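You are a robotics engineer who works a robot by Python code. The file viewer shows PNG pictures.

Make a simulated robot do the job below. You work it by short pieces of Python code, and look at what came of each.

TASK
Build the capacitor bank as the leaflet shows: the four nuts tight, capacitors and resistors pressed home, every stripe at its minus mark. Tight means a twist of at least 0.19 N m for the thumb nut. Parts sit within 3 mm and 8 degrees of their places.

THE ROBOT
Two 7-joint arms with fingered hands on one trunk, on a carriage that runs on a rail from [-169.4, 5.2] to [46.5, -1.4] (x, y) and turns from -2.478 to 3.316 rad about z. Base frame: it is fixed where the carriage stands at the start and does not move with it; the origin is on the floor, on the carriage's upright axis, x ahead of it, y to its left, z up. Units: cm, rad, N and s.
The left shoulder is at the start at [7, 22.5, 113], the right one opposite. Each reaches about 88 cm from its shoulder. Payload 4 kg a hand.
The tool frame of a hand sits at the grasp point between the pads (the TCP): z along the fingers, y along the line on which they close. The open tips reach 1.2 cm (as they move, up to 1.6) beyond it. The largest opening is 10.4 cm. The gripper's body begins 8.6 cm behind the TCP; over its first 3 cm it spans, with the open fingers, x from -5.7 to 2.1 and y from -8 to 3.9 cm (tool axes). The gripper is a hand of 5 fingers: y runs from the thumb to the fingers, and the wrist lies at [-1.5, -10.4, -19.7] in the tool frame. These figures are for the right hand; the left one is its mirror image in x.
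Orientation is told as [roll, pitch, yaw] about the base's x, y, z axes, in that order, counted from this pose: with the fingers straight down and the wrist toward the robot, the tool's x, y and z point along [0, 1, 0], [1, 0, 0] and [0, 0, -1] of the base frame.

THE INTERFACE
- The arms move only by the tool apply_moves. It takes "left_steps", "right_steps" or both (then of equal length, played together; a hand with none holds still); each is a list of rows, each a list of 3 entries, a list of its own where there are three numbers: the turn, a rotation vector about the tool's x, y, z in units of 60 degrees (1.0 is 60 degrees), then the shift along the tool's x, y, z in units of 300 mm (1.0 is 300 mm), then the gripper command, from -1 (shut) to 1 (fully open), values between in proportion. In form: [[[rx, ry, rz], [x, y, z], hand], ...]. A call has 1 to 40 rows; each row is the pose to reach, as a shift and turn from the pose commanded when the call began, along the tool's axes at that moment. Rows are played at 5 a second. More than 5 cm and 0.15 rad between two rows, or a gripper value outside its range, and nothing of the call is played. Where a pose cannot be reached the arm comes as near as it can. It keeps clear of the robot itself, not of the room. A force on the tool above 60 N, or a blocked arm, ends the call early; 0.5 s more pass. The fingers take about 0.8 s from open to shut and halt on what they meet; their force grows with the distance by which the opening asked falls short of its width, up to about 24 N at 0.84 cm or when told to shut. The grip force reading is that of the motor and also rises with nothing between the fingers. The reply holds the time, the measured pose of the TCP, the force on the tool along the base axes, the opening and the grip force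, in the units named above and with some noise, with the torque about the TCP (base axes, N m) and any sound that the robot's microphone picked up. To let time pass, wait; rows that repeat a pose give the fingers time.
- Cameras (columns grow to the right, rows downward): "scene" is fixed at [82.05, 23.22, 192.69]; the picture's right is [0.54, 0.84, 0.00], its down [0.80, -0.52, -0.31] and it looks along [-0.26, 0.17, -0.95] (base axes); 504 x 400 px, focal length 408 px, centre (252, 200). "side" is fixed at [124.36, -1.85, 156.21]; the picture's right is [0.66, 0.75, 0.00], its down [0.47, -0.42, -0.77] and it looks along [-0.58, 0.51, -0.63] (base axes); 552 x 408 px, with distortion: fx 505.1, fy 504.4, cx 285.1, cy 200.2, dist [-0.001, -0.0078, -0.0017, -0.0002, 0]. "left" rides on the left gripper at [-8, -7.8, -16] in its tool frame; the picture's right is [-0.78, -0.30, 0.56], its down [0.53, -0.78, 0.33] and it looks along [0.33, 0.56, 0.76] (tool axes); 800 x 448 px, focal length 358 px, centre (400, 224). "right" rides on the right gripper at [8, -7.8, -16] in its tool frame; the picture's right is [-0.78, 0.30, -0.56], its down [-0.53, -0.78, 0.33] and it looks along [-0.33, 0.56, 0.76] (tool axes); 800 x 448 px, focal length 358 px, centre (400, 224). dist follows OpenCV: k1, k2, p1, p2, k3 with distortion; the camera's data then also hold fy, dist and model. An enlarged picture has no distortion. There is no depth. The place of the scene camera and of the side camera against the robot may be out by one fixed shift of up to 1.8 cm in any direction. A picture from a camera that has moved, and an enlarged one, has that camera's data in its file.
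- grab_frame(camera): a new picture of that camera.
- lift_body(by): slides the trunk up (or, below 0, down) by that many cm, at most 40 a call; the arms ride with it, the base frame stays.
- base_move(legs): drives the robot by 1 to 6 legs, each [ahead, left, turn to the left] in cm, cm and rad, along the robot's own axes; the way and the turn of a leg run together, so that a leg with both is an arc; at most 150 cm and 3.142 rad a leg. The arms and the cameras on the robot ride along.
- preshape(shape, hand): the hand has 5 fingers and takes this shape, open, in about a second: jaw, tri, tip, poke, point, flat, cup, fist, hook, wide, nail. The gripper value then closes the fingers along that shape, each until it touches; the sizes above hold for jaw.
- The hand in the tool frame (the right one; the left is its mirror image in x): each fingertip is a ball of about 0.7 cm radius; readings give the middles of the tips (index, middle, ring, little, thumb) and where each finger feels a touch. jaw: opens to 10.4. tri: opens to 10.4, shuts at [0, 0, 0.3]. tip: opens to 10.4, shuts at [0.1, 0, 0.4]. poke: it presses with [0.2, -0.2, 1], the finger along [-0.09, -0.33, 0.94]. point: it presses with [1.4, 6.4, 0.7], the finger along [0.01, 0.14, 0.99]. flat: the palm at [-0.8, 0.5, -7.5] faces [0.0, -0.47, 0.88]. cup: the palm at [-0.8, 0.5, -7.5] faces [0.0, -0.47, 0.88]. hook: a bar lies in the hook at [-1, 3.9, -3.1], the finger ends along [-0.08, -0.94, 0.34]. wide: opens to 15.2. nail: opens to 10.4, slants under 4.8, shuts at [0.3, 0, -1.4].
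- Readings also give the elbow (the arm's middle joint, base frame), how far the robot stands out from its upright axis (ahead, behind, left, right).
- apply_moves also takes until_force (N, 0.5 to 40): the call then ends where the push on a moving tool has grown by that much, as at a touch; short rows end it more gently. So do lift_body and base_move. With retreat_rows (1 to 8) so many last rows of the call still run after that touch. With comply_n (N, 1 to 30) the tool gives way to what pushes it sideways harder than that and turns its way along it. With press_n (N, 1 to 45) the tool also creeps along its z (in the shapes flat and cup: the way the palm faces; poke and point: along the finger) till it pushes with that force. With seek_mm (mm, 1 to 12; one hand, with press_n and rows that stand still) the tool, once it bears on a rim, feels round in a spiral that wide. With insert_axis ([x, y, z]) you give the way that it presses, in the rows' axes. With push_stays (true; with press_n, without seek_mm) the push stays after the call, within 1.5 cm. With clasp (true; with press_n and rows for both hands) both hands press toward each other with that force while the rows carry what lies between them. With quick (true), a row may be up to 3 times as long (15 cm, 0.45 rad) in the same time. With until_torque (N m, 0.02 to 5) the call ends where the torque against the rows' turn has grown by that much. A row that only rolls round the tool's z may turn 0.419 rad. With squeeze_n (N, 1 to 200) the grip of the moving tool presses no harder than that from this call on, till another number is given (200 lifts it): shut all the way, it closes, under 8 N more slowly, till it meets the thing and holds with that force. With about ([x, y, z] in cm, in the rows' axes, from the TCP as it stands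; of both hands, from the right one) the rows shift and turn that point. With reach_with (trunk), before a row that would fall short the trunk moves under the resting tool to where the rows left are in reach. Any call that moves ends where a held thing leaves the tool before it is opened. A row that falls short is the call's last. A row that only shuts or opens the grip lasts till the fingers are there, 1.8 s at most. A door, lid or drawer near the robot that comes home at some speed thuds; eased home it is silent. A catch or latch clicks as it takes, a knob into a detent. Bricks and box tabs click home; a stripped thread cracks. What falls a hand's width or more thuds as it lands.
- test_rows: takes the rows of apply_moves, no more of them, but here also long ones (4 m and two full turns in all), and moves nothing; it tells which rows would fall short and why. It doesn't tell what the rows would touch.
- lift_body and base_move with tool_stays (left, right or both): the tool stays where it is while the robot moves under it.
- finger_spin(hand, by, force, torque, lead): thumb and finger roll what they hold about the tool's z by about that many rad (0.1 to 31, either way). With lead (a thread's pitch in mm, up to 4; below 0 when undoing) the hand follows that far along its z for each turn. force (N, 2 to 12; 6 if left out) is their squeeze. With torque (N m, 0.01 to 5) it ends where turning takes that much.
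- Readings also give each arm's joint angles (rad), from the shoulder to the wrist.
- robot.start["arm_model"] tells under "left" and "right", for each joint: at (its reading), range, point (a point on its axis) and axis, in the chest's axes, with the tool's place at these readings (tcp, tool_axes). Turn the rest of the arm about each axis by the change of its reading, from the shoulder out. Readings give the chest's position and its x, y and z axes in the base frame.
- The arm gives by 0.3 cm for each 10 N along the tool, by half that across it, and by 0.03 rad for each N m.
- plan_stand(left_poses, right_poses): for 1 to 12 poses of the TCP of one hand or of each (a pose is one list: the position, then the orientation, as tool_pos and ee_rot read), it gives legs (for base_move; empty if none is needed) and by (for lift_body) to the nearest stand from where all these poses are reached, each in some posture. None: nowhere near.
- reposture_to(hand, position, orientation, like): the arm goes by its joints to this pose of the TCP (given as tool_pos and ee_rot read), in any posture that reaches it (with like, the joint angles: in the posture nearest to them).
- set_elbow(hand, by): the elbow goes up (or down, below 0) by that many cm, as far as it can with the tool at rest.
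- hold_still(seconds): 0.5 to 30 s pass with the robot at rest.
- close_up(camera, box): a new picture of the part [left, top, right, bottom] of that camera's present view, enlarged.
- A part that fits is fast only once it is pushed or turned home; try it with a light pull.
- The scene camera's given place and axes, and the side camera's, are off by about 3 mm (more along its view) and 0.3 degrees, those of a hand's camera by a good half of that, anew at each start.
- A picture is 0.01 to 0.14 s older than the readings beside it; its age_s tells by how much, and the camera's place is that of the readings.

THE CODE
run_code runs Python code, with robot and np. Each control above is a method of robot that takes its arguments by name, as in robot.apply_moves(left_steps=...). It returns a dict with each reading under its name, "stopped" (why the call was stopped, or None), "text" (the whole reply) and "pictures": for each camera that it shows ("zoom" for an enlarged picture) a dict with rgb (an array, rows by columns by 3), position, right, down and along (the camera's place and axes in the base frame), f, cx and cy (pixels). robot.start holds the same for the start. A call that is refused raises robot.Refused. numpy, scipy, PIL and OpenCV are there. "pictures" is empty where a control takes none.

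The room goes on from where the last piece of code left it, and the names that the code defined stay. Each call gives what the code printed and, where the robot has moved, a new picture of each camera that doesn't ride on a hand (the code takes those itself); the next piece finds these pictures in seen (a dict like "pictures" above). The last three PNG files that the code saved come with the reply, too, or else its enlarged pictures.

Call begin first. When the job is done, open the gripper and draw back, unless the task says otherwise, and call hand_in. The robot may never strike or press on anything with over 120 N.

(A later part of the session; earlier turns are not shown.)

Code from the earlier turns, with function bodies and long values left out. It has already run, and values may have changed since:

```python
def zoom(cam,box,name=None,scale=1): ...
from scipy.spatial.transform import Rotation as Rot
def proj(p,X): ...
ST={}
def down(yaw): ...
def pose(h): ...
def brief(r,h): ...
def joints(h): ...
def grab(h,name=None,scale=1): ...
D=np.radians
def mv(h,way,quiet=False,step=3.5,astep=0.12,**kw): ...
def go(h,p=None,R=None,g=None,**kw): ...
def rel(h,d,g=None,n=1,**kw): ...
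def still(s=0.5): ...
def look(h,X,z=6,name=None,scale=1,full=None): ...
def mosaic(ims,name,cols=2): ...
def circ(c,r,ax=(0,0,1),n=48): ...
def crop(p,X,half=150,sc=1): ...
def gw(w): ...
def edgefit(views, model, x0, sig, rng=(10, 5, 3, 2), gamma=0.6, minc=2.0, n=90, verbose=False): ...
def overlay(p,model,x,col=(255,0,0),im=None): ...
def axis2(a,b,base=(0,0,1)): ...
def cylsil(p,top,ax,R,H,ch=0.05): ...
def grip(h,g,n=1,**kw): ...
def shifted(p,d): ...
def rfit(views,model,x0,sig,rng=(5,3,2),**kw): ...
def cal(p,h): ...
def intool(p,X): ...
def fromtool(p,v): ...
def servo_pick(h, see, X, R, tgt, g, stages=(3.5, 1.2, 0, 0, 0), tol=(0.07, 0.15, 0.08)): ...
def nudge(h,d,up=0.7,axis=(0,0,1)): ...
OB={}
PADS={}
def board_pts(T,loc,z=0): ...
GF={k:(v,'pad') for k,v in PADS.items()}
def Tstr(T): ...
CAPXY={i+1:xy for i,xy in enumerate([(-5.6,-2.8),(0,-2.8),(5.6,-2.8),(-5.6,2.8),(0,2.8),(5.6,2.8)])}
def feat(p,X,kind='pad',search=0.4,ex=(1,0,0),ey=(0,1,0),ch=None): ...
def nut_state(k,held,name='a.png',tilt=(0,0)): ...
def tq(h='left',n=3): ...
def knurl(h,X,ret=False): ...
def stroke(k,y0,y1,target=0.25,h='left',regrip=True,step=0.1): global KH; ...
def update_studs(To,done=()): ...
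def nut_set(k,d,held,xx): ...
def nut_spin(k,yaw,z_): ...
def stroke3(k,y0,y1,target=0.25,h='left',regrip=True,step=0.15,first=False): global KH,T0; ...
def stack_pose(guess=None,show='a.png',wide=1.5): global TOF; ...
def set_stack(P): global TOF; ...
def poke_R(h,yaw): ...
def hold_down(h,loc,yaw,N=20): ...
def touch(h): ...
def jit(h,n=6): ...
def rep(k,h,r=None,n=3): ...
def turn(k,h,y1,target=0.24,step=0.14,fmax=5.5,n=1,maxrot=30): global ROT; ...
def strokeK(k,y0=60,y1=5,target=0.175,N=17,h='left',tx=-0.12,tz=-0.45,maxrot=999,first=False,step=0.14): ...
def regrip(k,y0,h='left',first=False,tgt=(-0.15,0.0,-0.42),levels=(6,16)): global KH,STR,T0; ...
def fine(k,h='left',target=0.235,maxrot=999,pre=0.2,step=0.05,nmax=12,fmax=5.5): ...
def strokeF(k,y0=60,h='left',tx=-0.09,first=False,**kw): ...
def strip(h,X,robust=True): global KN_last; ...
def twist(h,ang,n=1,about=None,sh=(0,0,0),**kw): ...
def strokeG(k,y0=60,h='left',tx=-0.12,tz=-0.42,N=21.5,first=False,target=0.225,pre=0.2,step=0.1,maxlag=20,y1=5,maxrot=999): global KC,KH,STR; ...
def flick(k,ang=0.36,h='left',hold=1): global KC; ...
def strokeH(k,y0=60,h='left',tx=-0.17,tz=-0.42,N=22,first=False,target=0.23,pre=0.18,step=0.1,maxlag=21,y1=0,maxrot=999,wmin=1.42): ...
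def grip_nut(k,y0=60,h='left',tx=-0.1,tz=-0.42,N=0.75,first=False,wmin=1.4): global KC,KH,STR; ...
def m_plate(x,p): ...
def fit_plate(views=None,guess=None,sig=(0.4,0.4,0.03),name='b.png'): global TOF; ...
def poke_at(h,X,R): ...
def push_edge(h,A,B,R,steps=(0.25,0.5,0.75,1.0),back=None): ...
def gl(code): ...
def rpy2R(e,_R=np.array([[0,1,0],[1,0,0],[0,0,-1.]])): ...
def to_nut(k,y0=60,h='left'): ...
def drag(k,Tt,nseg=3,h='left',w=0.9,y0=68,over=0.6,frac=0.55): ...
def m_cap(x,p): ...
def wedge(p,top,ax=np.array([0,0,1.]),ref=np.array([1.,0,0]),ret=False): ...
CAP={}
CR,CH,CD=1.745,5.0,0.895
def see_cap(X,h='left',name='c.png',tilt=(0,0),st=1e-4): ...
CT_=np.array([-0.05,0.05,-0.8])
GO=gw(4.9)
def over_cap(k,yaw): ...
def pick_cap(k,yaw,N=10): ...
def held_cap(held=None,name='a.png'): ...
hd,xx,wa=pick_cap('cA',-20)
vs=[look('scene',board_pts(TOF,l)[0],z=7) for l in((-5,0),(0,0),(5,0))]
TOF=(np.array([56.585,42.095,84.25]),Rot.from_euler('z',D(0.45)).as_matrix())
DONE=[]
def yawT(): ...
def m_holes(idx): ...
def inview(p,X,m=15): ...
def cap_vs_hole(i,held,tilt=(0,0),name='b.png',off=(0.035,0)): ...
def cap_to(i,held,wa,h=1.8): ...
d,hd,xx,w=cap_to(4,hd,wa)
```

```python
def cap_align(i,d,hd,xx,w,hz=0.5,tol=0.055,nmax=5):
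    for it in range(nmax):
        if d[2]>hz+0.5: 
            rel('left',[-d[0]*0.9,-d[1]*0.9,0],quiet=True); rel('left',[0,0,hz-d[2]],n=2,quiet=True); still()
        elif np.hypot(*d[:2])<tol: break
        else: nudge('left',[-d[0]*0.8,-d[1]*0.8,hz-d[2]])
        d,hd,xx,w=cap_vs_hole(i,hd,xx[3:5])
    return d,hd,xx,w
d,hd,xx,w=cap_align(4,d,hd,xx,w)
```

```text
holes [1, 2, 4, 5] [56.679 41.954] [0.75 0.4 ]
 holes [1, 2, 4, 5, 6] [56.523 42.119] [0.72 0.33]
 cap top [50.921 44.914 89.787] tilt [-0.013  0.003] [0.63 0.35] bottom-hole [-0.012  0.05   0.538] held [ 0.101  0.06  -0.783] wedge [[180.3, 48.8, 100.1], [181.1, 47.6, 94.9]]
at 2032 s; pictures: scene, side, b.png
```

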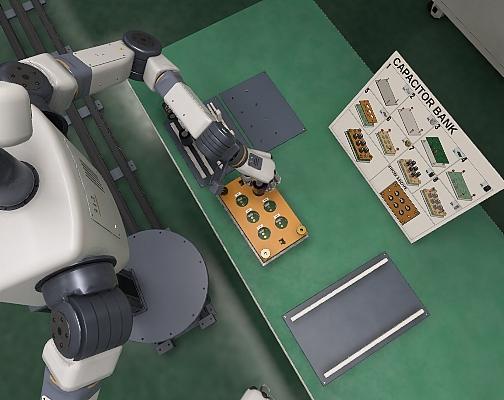

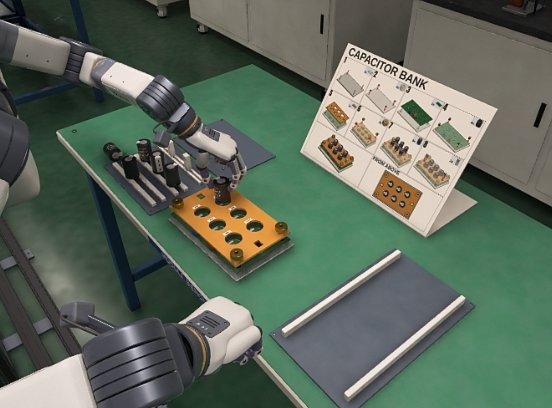

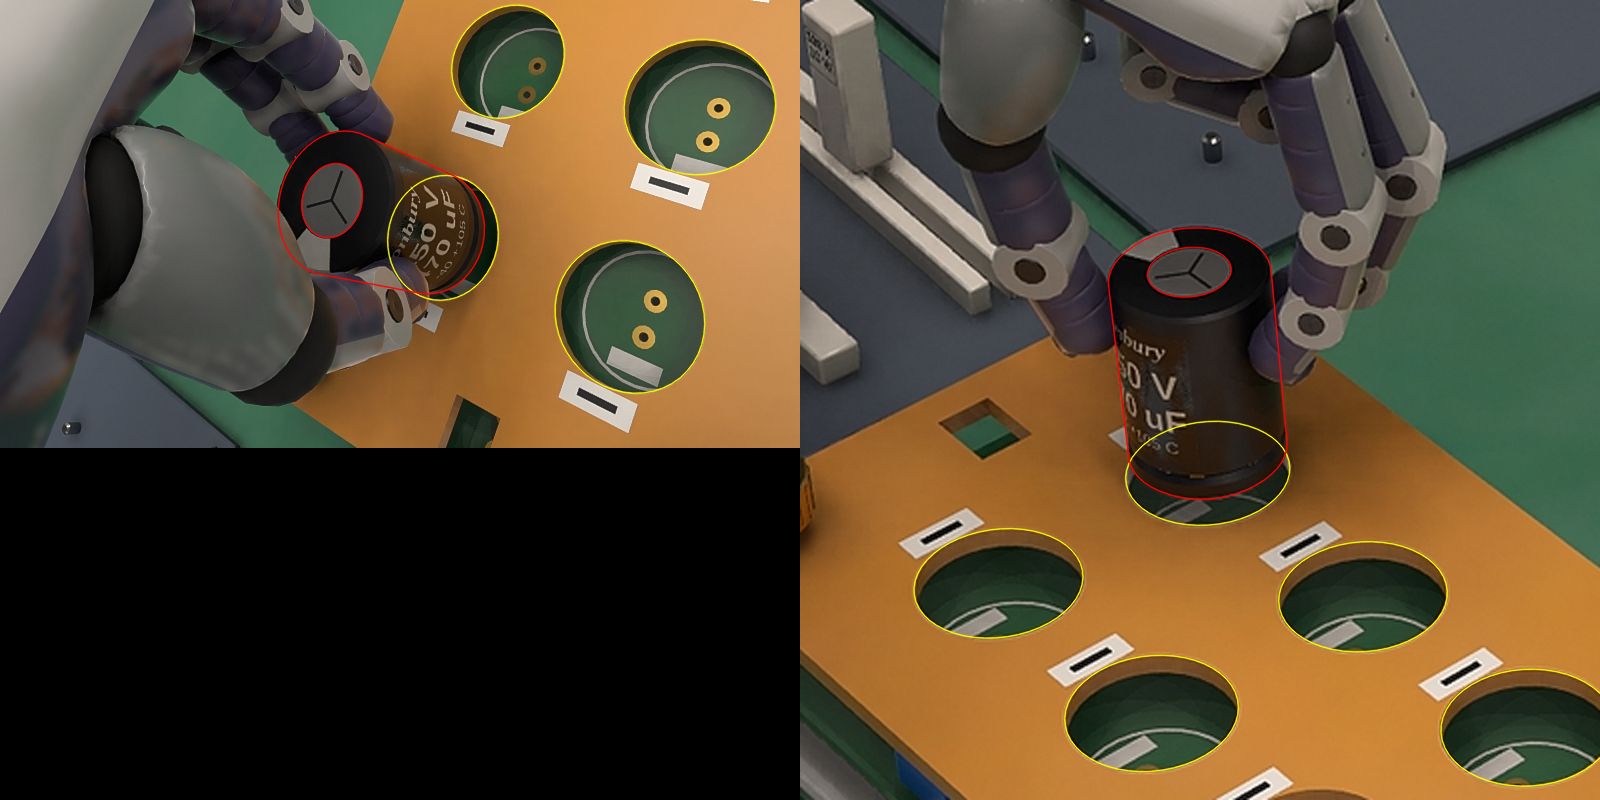

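```python
r=rel('left',[0,-0.02,-1.6],n=10,until_force=3); print(still()['left_mean force'])
d,hd,xx,w=cap_vs_hole(4,hd,xx[3:5])
```

```text
t=2034.4 left p=[50.94, 44.85, 87.35] rpy=[0.006, 0.003, 0.835] F=[0.4, 0.3, -0.9] T=[0.0, 0.01, -0.02] w=2.57 ff=10.3 | left_touch: [[-0.68, 1.62, 0.37], [0.84, 1.71, 0.41], -, -, [0.11, -1.62, 0.36]] / left joints allow a turn about the tool's z of: [3.665, -2.094]
[-0.26, -0.09, -0.67]
 holes [1, 2, 4, 5] [56.639 41.902] [0.71 0.41]
 holes [1, 2, 4, 5, 6] [56.525 42.12 ] [0.73 0.32]
 cap top [51.012 44.981 88.236] tilt [-0.002  0.003] [0.55 0.43] bottom-hole [ 0.024  0.116 -1.014] held [ 0.112  0.068 -0.87 ] wedge [[181.0, 48.6, 103.5], [180.7, 46.7, 92.9]]
at 2035 s; pictures: scene, side, b.png
```

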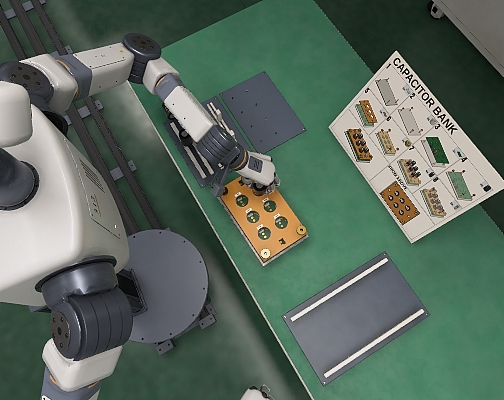

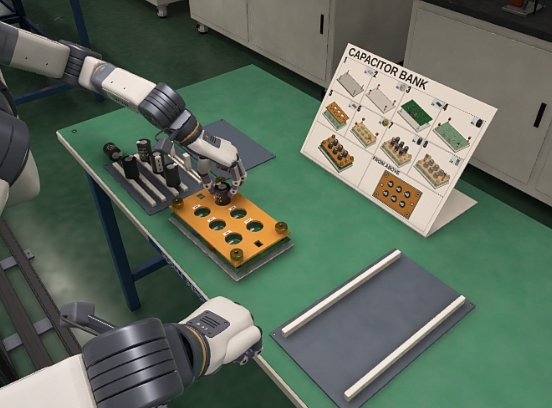

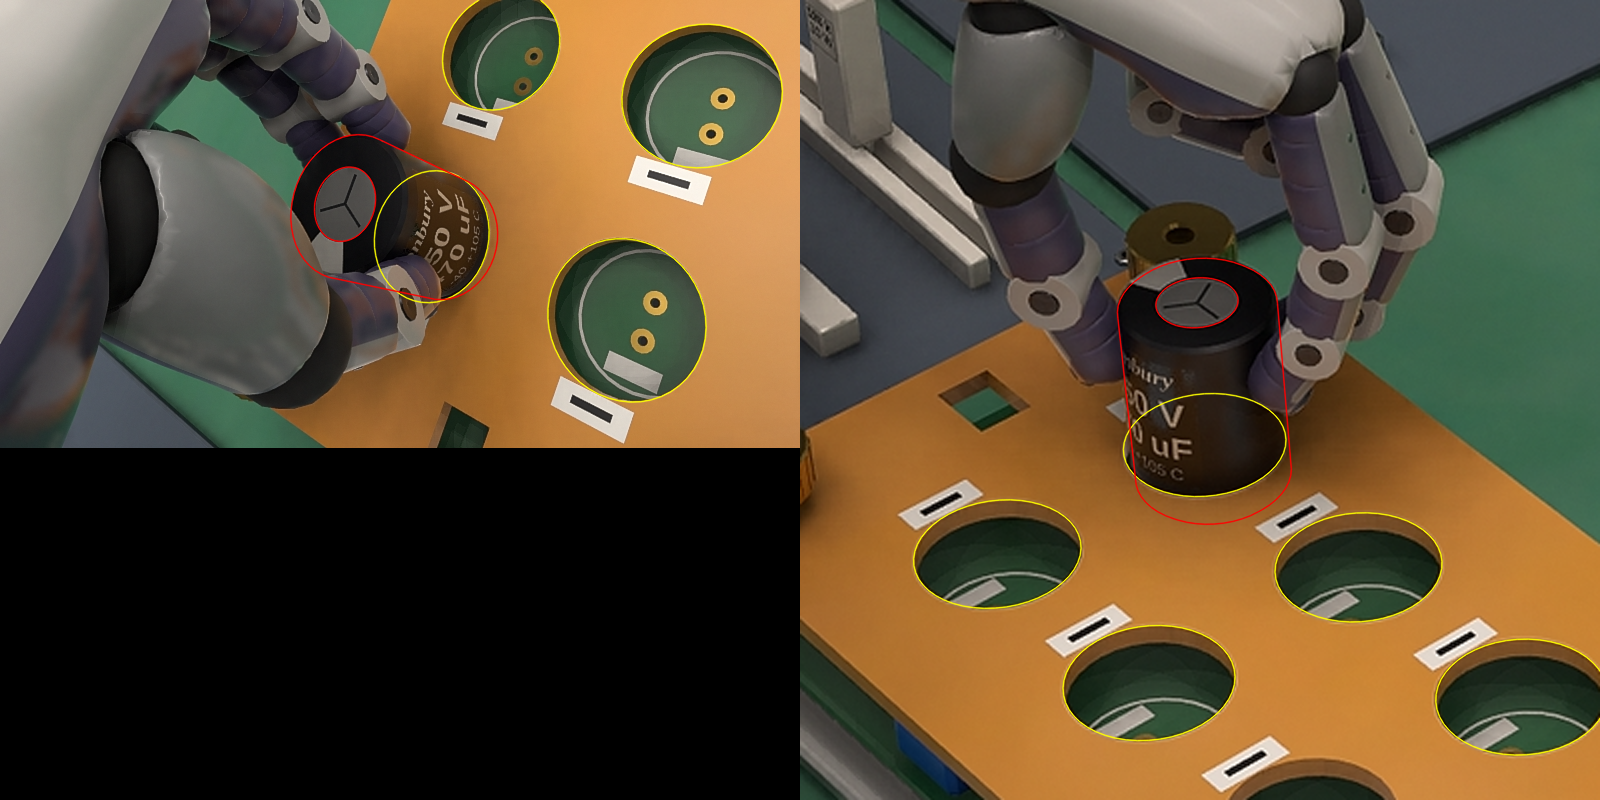

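```python
rel('left',[0.01,-0.09,-0.1],quiet=True)
r=rel('left',[0,0,-1.3],n=12,until_force=4); print(still()['left_mean force'])
d,hd,xx,w=cap_vs_hole(4,hd,xx[3:5])
```

```text
t=2037.4 left p=[51.02, 44.67, 86.93] rpy=[0.004, 0.003, 0.835] F=[0.2, 1.0, 0.4] T=[-0.04, -0.04, -0.03] w=2.56 ff=9.8 STOP:stopped in row 7 (left hand): the force on the tool changed by as much as was asked; the commanded pose now lies on the row's line, as far along as the tool got | left_touch: [[-0.59, 1.56, 0.24], [0.82, 1.79, 0.42], -, -, [0.04, -1.66, 0.38]] / left joints allow a turn about the tool's z of: [3.665, -1.222] / stopped in row 7 (left hand): the force on the tool changed by as much as was asked; the commanded pose now lies on the row's line, as far along as the tool got
[0.03, 0.3, 0.84]
 holes [1, 2, 4, 5] [56.527 42.157] [0.69 0.35]
 holes [1, 2, 4, 5, 6] [56.525 42.119] [0.72 0.36]
 cap top [51.061 44.851 87.712] tilt [0.01  0.005] [0.56 0.28] bottom-hole [ 0.013 -0.025 -1.538] held [ 0.136  0.075 -0.84 ] wedge [[179.2, 48.7, 104.8], [180.1, 47.4, 92.6]]
at 2038 s; pictures: scene, side, b.png
```

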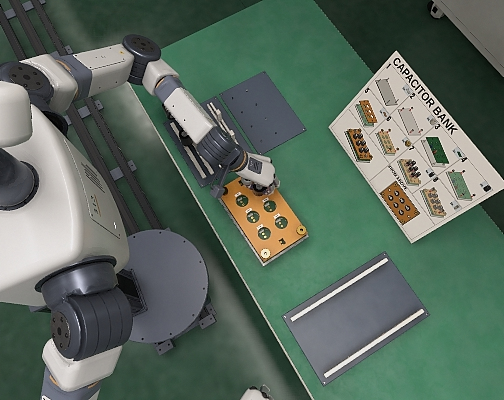

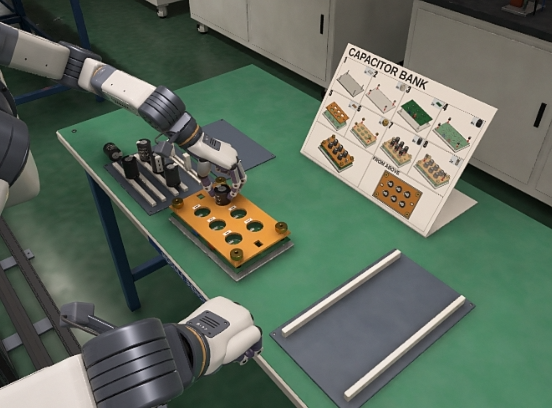

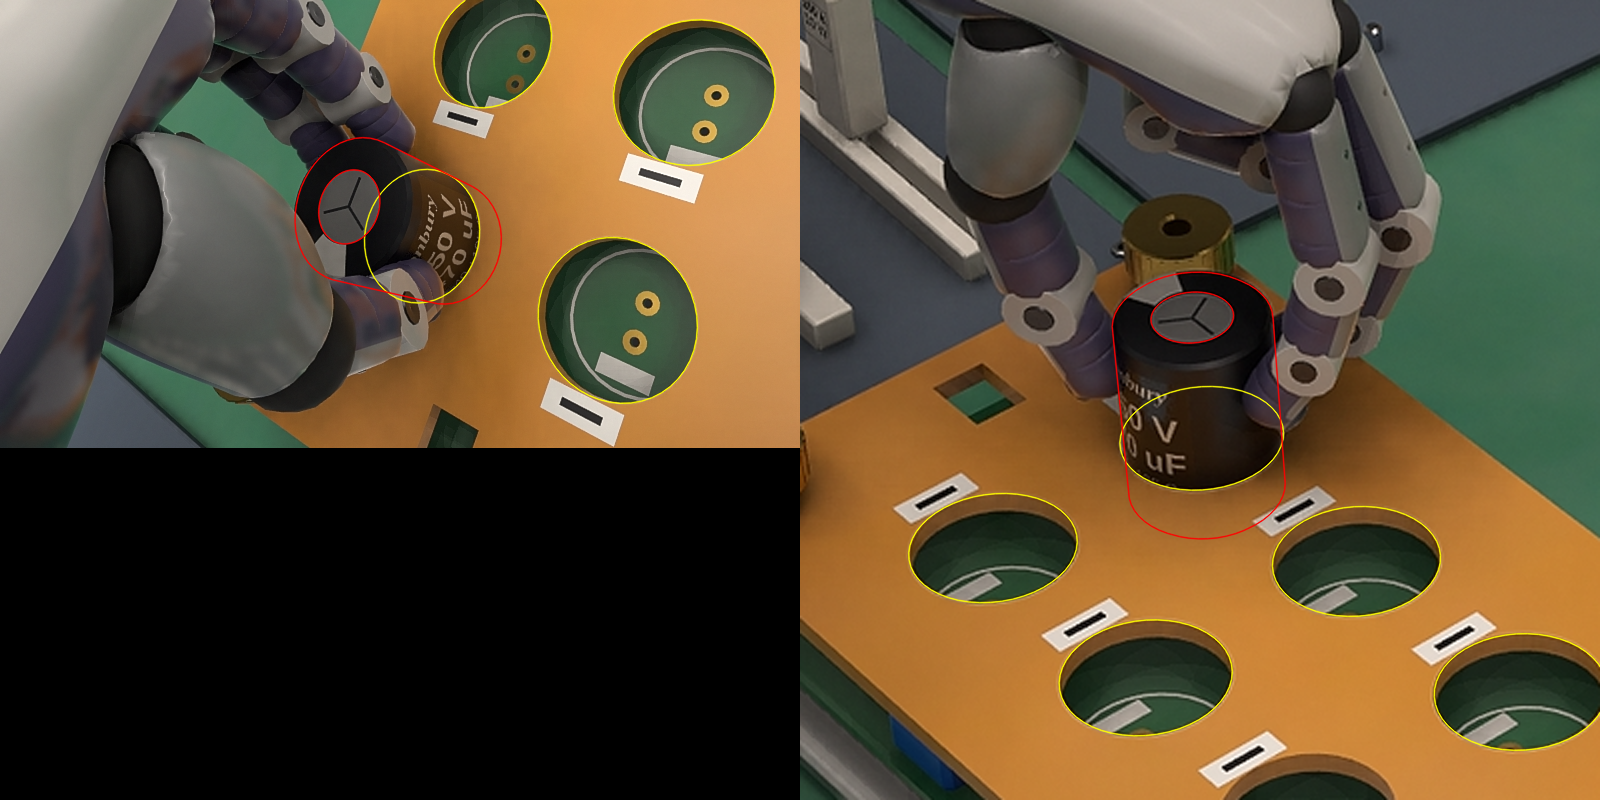

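```python
a=zoom('side',[385,125,430,160]); b=zoom('side',[375,135,420,170]); c=look('scene',[13,36.3,82],z=12); e=look('side',[13,36.3,82],z=12)
mosaic([a['rgb'],b['rgb'],c['rgb'],e['rgb']],'a.png',2)
```

```text
at 2038 s; pictures: a.png
```

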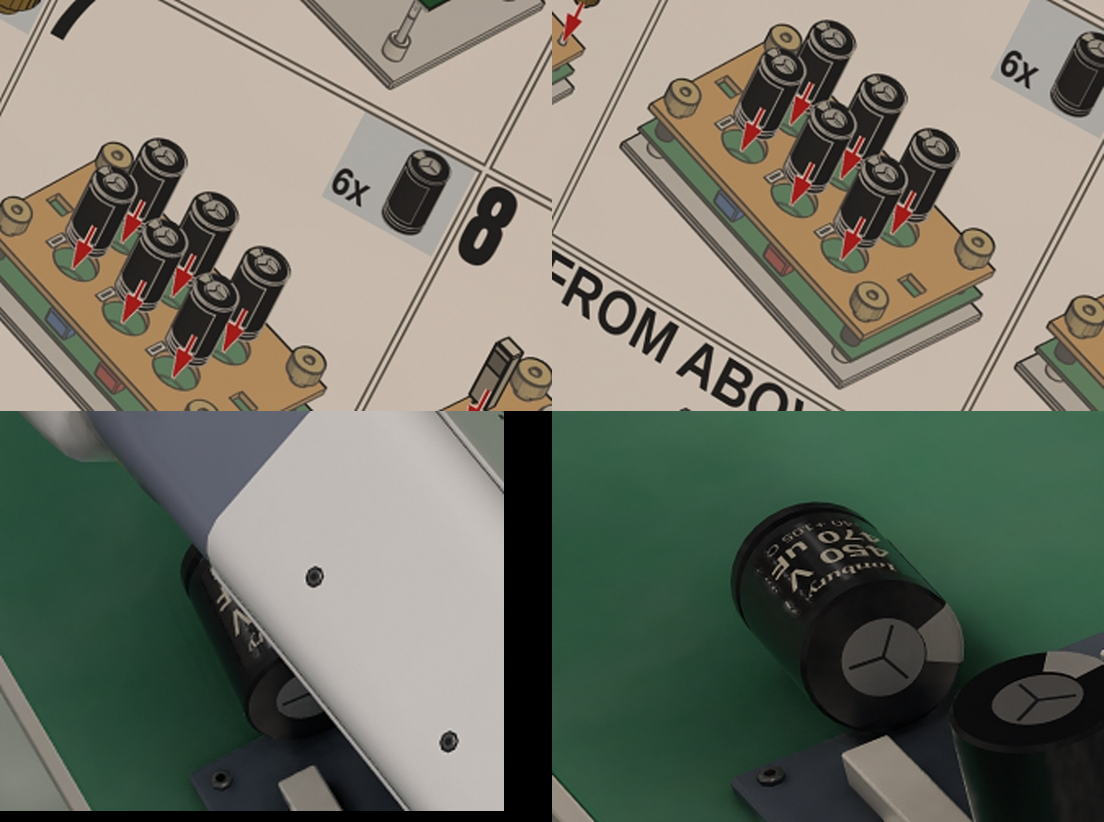

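```python
def cap_z(held,tilt=(0,0),name='a.png'):
    pf=cal(grab('left'),'left'); X=fromtool(pf,held); c=X-[0,0,1.3]; pS=crop(look('side',c,z=6),c,170,2); pz=look('left',c,z=3); X=fromtool(pz,held)
    def m_top(x,p):
        ax=axis2(x[3],x[4]); return [proj(p,circ(x[:3],CD,ax)),cylsil(p,x[:3],ax,CR,2.6,0.14)]
    xx,q=rfit([pz,pS],m_top,np.r_[X,*tilt],[0.15,0.15,0.2,0.01,0.01],N=60); w=wedge(pz,xx[:3])
    print('  top',xx[:3],q,'held',intool(pz,xx[:3]),'wedge %.1f'%w[0]); mosaic([overlay(p,m_top,xx) for p in (pz,pS)],name); return xx[:3],intool(pz,xx[:3])
grip('left',-1,squeeze_n=18,n=2,quiet=True)
r=rel('left',[0,0,-1.0],n=10,until_force=8); print(r['text'][-300:]); print(still()['left_mean force']); top,hd=cap_z(hd)
```

```text
t=2040.9 left p=[51.05, 44.61, 86.71] rpy=[0.004, 0.001, 0.835] F=[0.2, 1.0, 1.2] T=[0.02, -0.02, -0.07] w=2.35 ff=18.2 STOP:stopped in row 9 (left hand): the force on the tool changed by as much as was asked; the commanded pose now lies on the row's line, as far along as the tool got | left_touch: [[-0.62, 1.48, 0.42], [0.84, 1.71, 0.42], -, -, [0.03, -1.73, 0.3]] / left joints allow a turn about the tool's z of: [3.665, -1.222] / stopped in row 9 (left hand): the force on the tool changed by as much as was asked; the commanded pose now lies on the row's line, as far along as the tool got
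.7, 235.5, 59.3]
chest position: [44.07, -1.35, 125.48]
chest axes: [[0.1373, 0.9905, 0.0001], [-0.9905, 0.1373, 0.0], [0.0, -0.0001, 1.0]]
stopped in row 9 (left hand): the force on the tool changed by as much as was asked; the commanded pose now lies on the row's line, as far along as the tool got
[0.77, 0.36, 1.41]
  top [51.131 44.662 87.73 ] [0.4  0.39] held [ 0.084 -0.051 -1.027] wedge 180.0
at 2041 s; pictures: scene, side, a.png
```

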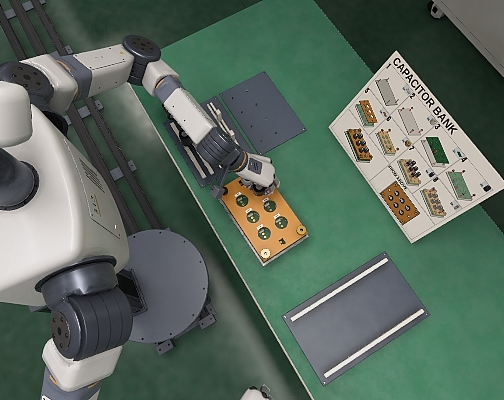

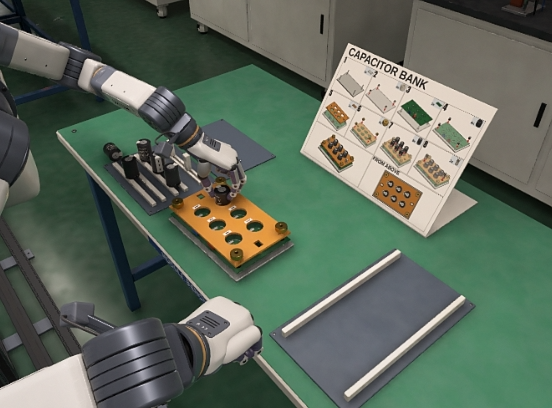

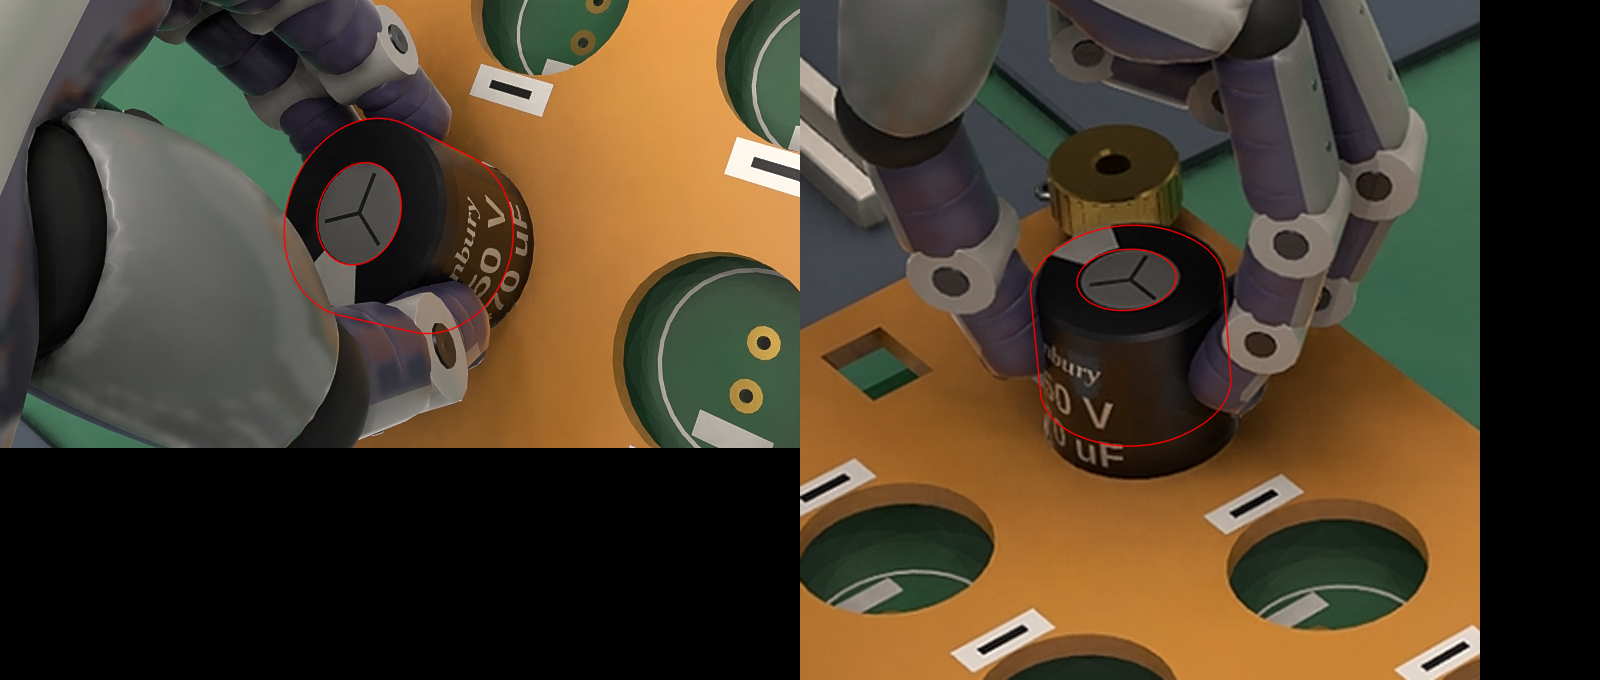

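```python
grip('left',-1,squeeze_n=6,n=3,quiet=True); still()
d,hd,xx,w=cap_vs_hole(4,hd,(0,0)); KH=hd.copy()
for a_ in (0.14,-0.14,-0.14,0.14):
    r=twist('left',a_,n=4,quiet=True); t_,f_=tq('left',2); print('yaw %.1f'%np.degrees(ST['left_ee_rot'][2]),t_,f_); top,hd=cap_z(hd)
```

```text
holes [1, 2, 4, 5] [56.672 42.058] [0.66 0.4 ]
 holes [1, 2, 4, 5, 6] [56.528 42.119] [0.7  0.32]
 cap top [51.062 44.764 87.556] tilt [ 0.01  -0.011] [0.58 0.25] bottom-hole [ 0.015 -0.031 -1.694] held [ 0.109  0.019 -0.855] wedge [[179.6, 48.6, 98.5], [179.8, 47.1, 90.6]]
yaw 40.4 [ 0.005 -0.005  0.095] [0.205 0.245 0.44 ]
  top [51.089 44.712 87.676] [0.42 0.58] held [ 0.059 -0.014 -0.925] wedge 180.2
yaw 48.1 [-0.02  -0.015  0.01 ] [0.18 0.22 0.83]
  top [50.884 44.788 87.649] [0.33 0.73] held [ 0.268  0.072 -0.815] wedge 181.0
yaw 56.0 [ 0.03  -0.025 -0.13 ] [0.445 0.525 2.255]
  top [50.894 44.83  87.66 ] [0.38 0.64] held [ 0.275  0.037 -0.928] wedge 171.1
yaw 48.1 [0.025 0.005 0.015] [0.68  0.405 2.25 ]
  top [50.858 44.893 87.612] [0.3  0.49] held [ 0.338  0.123 -0.954] wedge 165.8
at 2052 s; pictures: scene, side, b.png, a.png
```

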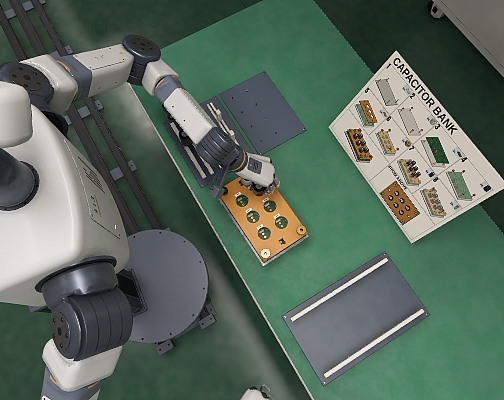

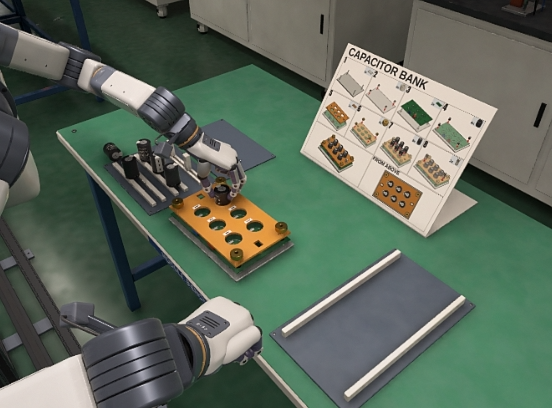

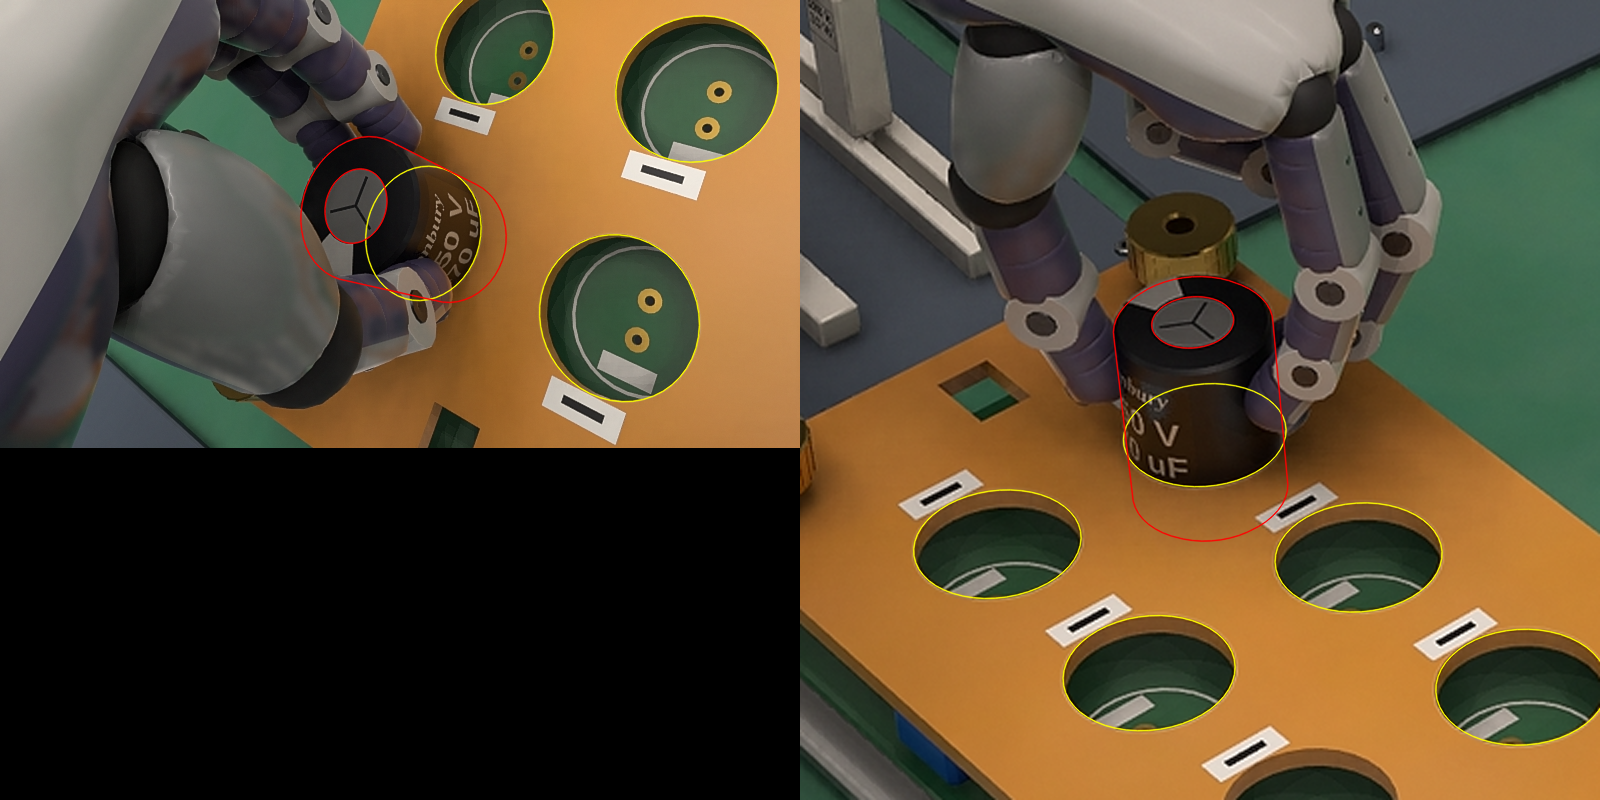

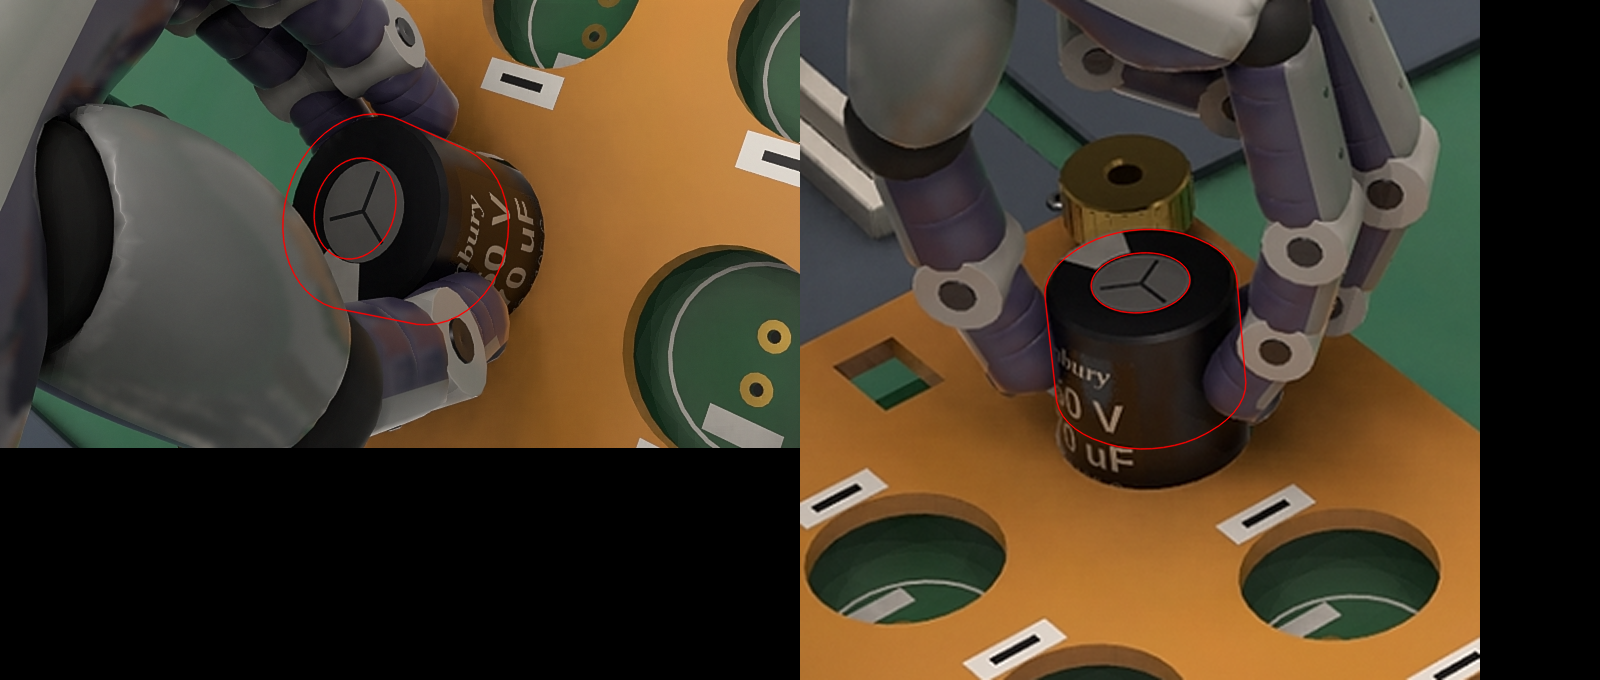

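```python
def top_fit(i,z0,name='a.png',cams=('side',)):
    X=board_pts(TOF,np.array(CAPXY[i])+[0.06,0])[0]; X[2]=z0; c=X-[0,0,1.2]
    V=[crop(look(cm,c,z=6),c,170,2) for cm in cams]
    def m_top(x,p):
        ax=np.array([0,0,1.]); h_=x[2]-84.25; sil=cylsil(p,x[:3],ax,CR,h_,0.14)
        return [proj(p,circ(x[:3],CD,ax)),sil]
    xx,q=rfit(V,m_top,X,[0.04,0.04,0.25],N=60); w=[wedge(v,xx[:3])[0] for v in V]
    print('  slot',i,'top',xx[:3],q,'wedge',np.round(w,1))
    if name: mosaic([overlay(p,m_top,xx) for p in V],name)
    return xx[2]
def sounds(r): return [l for l in r['text'].split('\n') if not l.startswith(('time','left','right','trunk travel','robot x','stands out','chest','stopped'))]
def over_top(i,ztop):
    grip('left',gw(4.6),squeeze_n=6,quiet=True); p0,Rr=pose('left'); X=board_pts(TOF,np.array(CAPXY[i])+[0.06,0])[0]
    rel('left',[0,0,ztop+1.05+0.9-p0[2]],n=3,quiet=True); z=top_fit(i,ztop)
    grip('left',-1,squeeze_n=8,quiet=True); return z
z0=over_top(4,87.6); print(ST['left_fingertips'],ST['left_tool_pos'])
r=rel('left',[0,0,-2.2],n=16,until_force=20); print(sounds(r)); r=still(); print(r['left_mean force'],r['left_contact_force'],r['left_fingertips'],touch('left'))
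z=look('side',pose('left')[0],z=6,name='b.png')
rel('left',[0,0,2.0],n=2,quiet=True); top_fit(4,87.3)
```

```text
slot 4 top [51.043 44.776 87.805] [0.47 0.61] wedge [180.3]
[[-0.92, 0.29, 0.41], [0.81, 0.38, 0.4], [2.53, -0.68, -5.63], [3.59, -0.8, -6.25], [-0.04, -0.68, 0.31]] [51.01, 44.65, 89.45]
t=2060.2 left p=[51.17, 44.7, 88.29] rpy=[0.001, -0.006, 0.834] F=[0.6, 0.9, 1.6] T=[0.01, -0.01, 0.02] w=0.00 ff=8.1 STOP:stopped in row 16 (left hand): the force on the tool changed by as much as was asked; the commanded pose now lies on the row's line, as far along as the tool got | left joints allow a turn about the tool's z of: [3.665, -1.047] / heard: snap / stopped in row 16 (left hand): the force on the tool changed by as much as was asked; the commanded pose now lies on the row's line, as far along as the tool got
['heard: snap']
[0.52, 0.42, 2.22] [0.9, -0.7, 2.9] [[-0.78, 0.3, 0.39], [0.79, 0.15, 0.4], [2.51, -0.4, -6.6], [3.7, -0.51, -7.07], [0.0, -0.53, 0.18]] []
  slot 4 top [50.994 44.777 87.228] [0.55 0.42] wedge [179.7]
at 2062 s; pictures: scene, side, b.png, a.png
```

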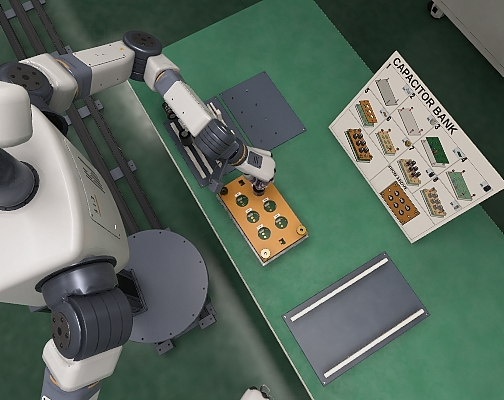

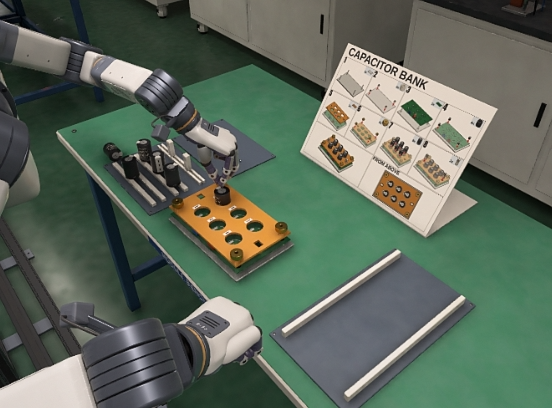

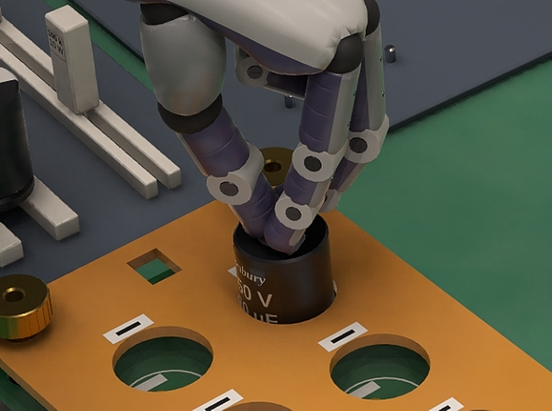

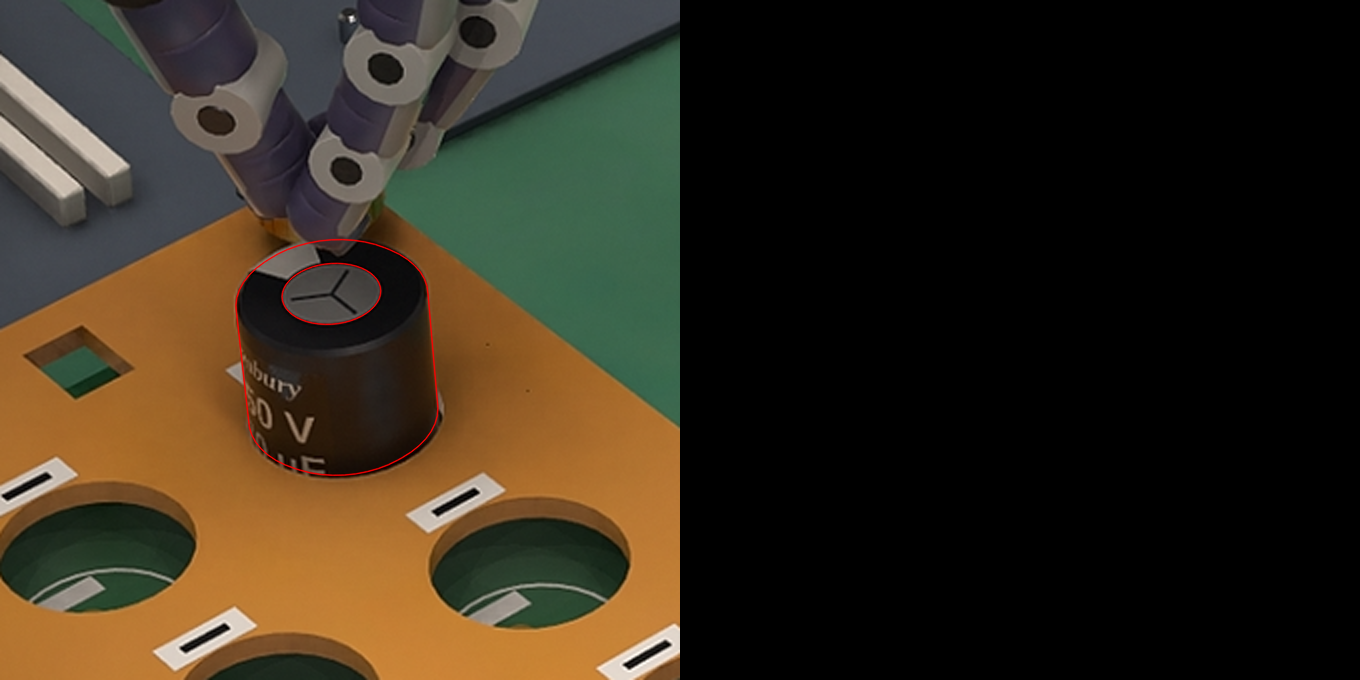

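```python
def mark(i):
    DONE.append(i); OB['k%d'%i]=('cyl',board_pts(TOF,CAPXY[i])[0][:2],1.8,87.25)
mark(4)
rel('left',[0,0,3],quiet=True)
over_cap('cB',-13); hd,xx,wa=pick_cap('cB',-13)
```

```text
[(2.62, 'cE', [1.0, -4.0, -0.7]), (2.85, 'cD', [3.4, 1.1, -3.4])]
left q [ 0.852  1.328 -1.332  2.129  1.782 -0.894 -1.11 ] margin [2.   1.24 1.23 0.38 1.08 1.11 1.89] elbow [-8.48, 21.0, 119.24] chest z 125.46
[25.185 35.609 86.377] [0.74 0.35] (np.float64(120.18638460919735), np.float64(48.735088436569754), np.float64(100.99445899377955))
 stage 0 X [25.26  35.646 86.362 -0.    -0.   ] [0.84 0.39] err [-0.143 -0.29   2.783]
 stage 1 X [25.253 35.709 86.332  0.     0.   ] [0.8  0.47] err [-0.085  0.002  1.029]
 stage 2 X [25.332 35.681 86.4   -0.    -0.   ] [0.68 0.23] err [0.022 0.038 0.035]
t=2071.1 left p=[25.07, 35.76, 85.53] rpy=[0.005, 0.001, -0.233] F=[1.0, 0.1, 0.6] T=[0.01, 0.0, 0.01] w=3.03 ff=4.3 | left_touch: [[-0.62, 1.55, 0.42], [0.71, 1.48, 0.41], -, -, [-0.03, -1.82, 0.23]] / left joints allow a turn about the tool's z of: [3.316, -0.524]
t=2072.0 left p=[25.08, 35.75, 85.55] rpy=[0.005, 0.001, -0.233] F=[0.6, -0.9, -0.5] T=[0.01, 0.01, -0.01] w=2.64 ff=8.8 | left_touch: [[-0.59, 1.57, 0.41], [0.78, 1.41, 0.41], -, -, [-0.03, -1.82, 0.29]] / left joints allow a turn about the tool's z of: [3.316, -0.524]
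t=2073.3 left p=[25.22, 35.71, 87.59] rpy=[0.005, 0.001, -0.233] F=[-0.8, -0.6, -0.6] T=[0.0, 0.0, 0.0] w=2.64 ff=10.4 | left_touch: [[-0.67, 1.58, 0.33], [0.8, 1.54, 0.42], -, -, [0.04, -1.73, 0.23]] / left joints allow a turn about the tool's z of: [3.316, -0.524]
held [-0.001 -0.06  -0.796] tilt [ 0.014 -0.016] [0.5  0.44] [[121.3, 48.3, 102.9], [47.2, 50.1, 147.6]]
at 2075 s; pictures: scene, side, c.png, a.png
```

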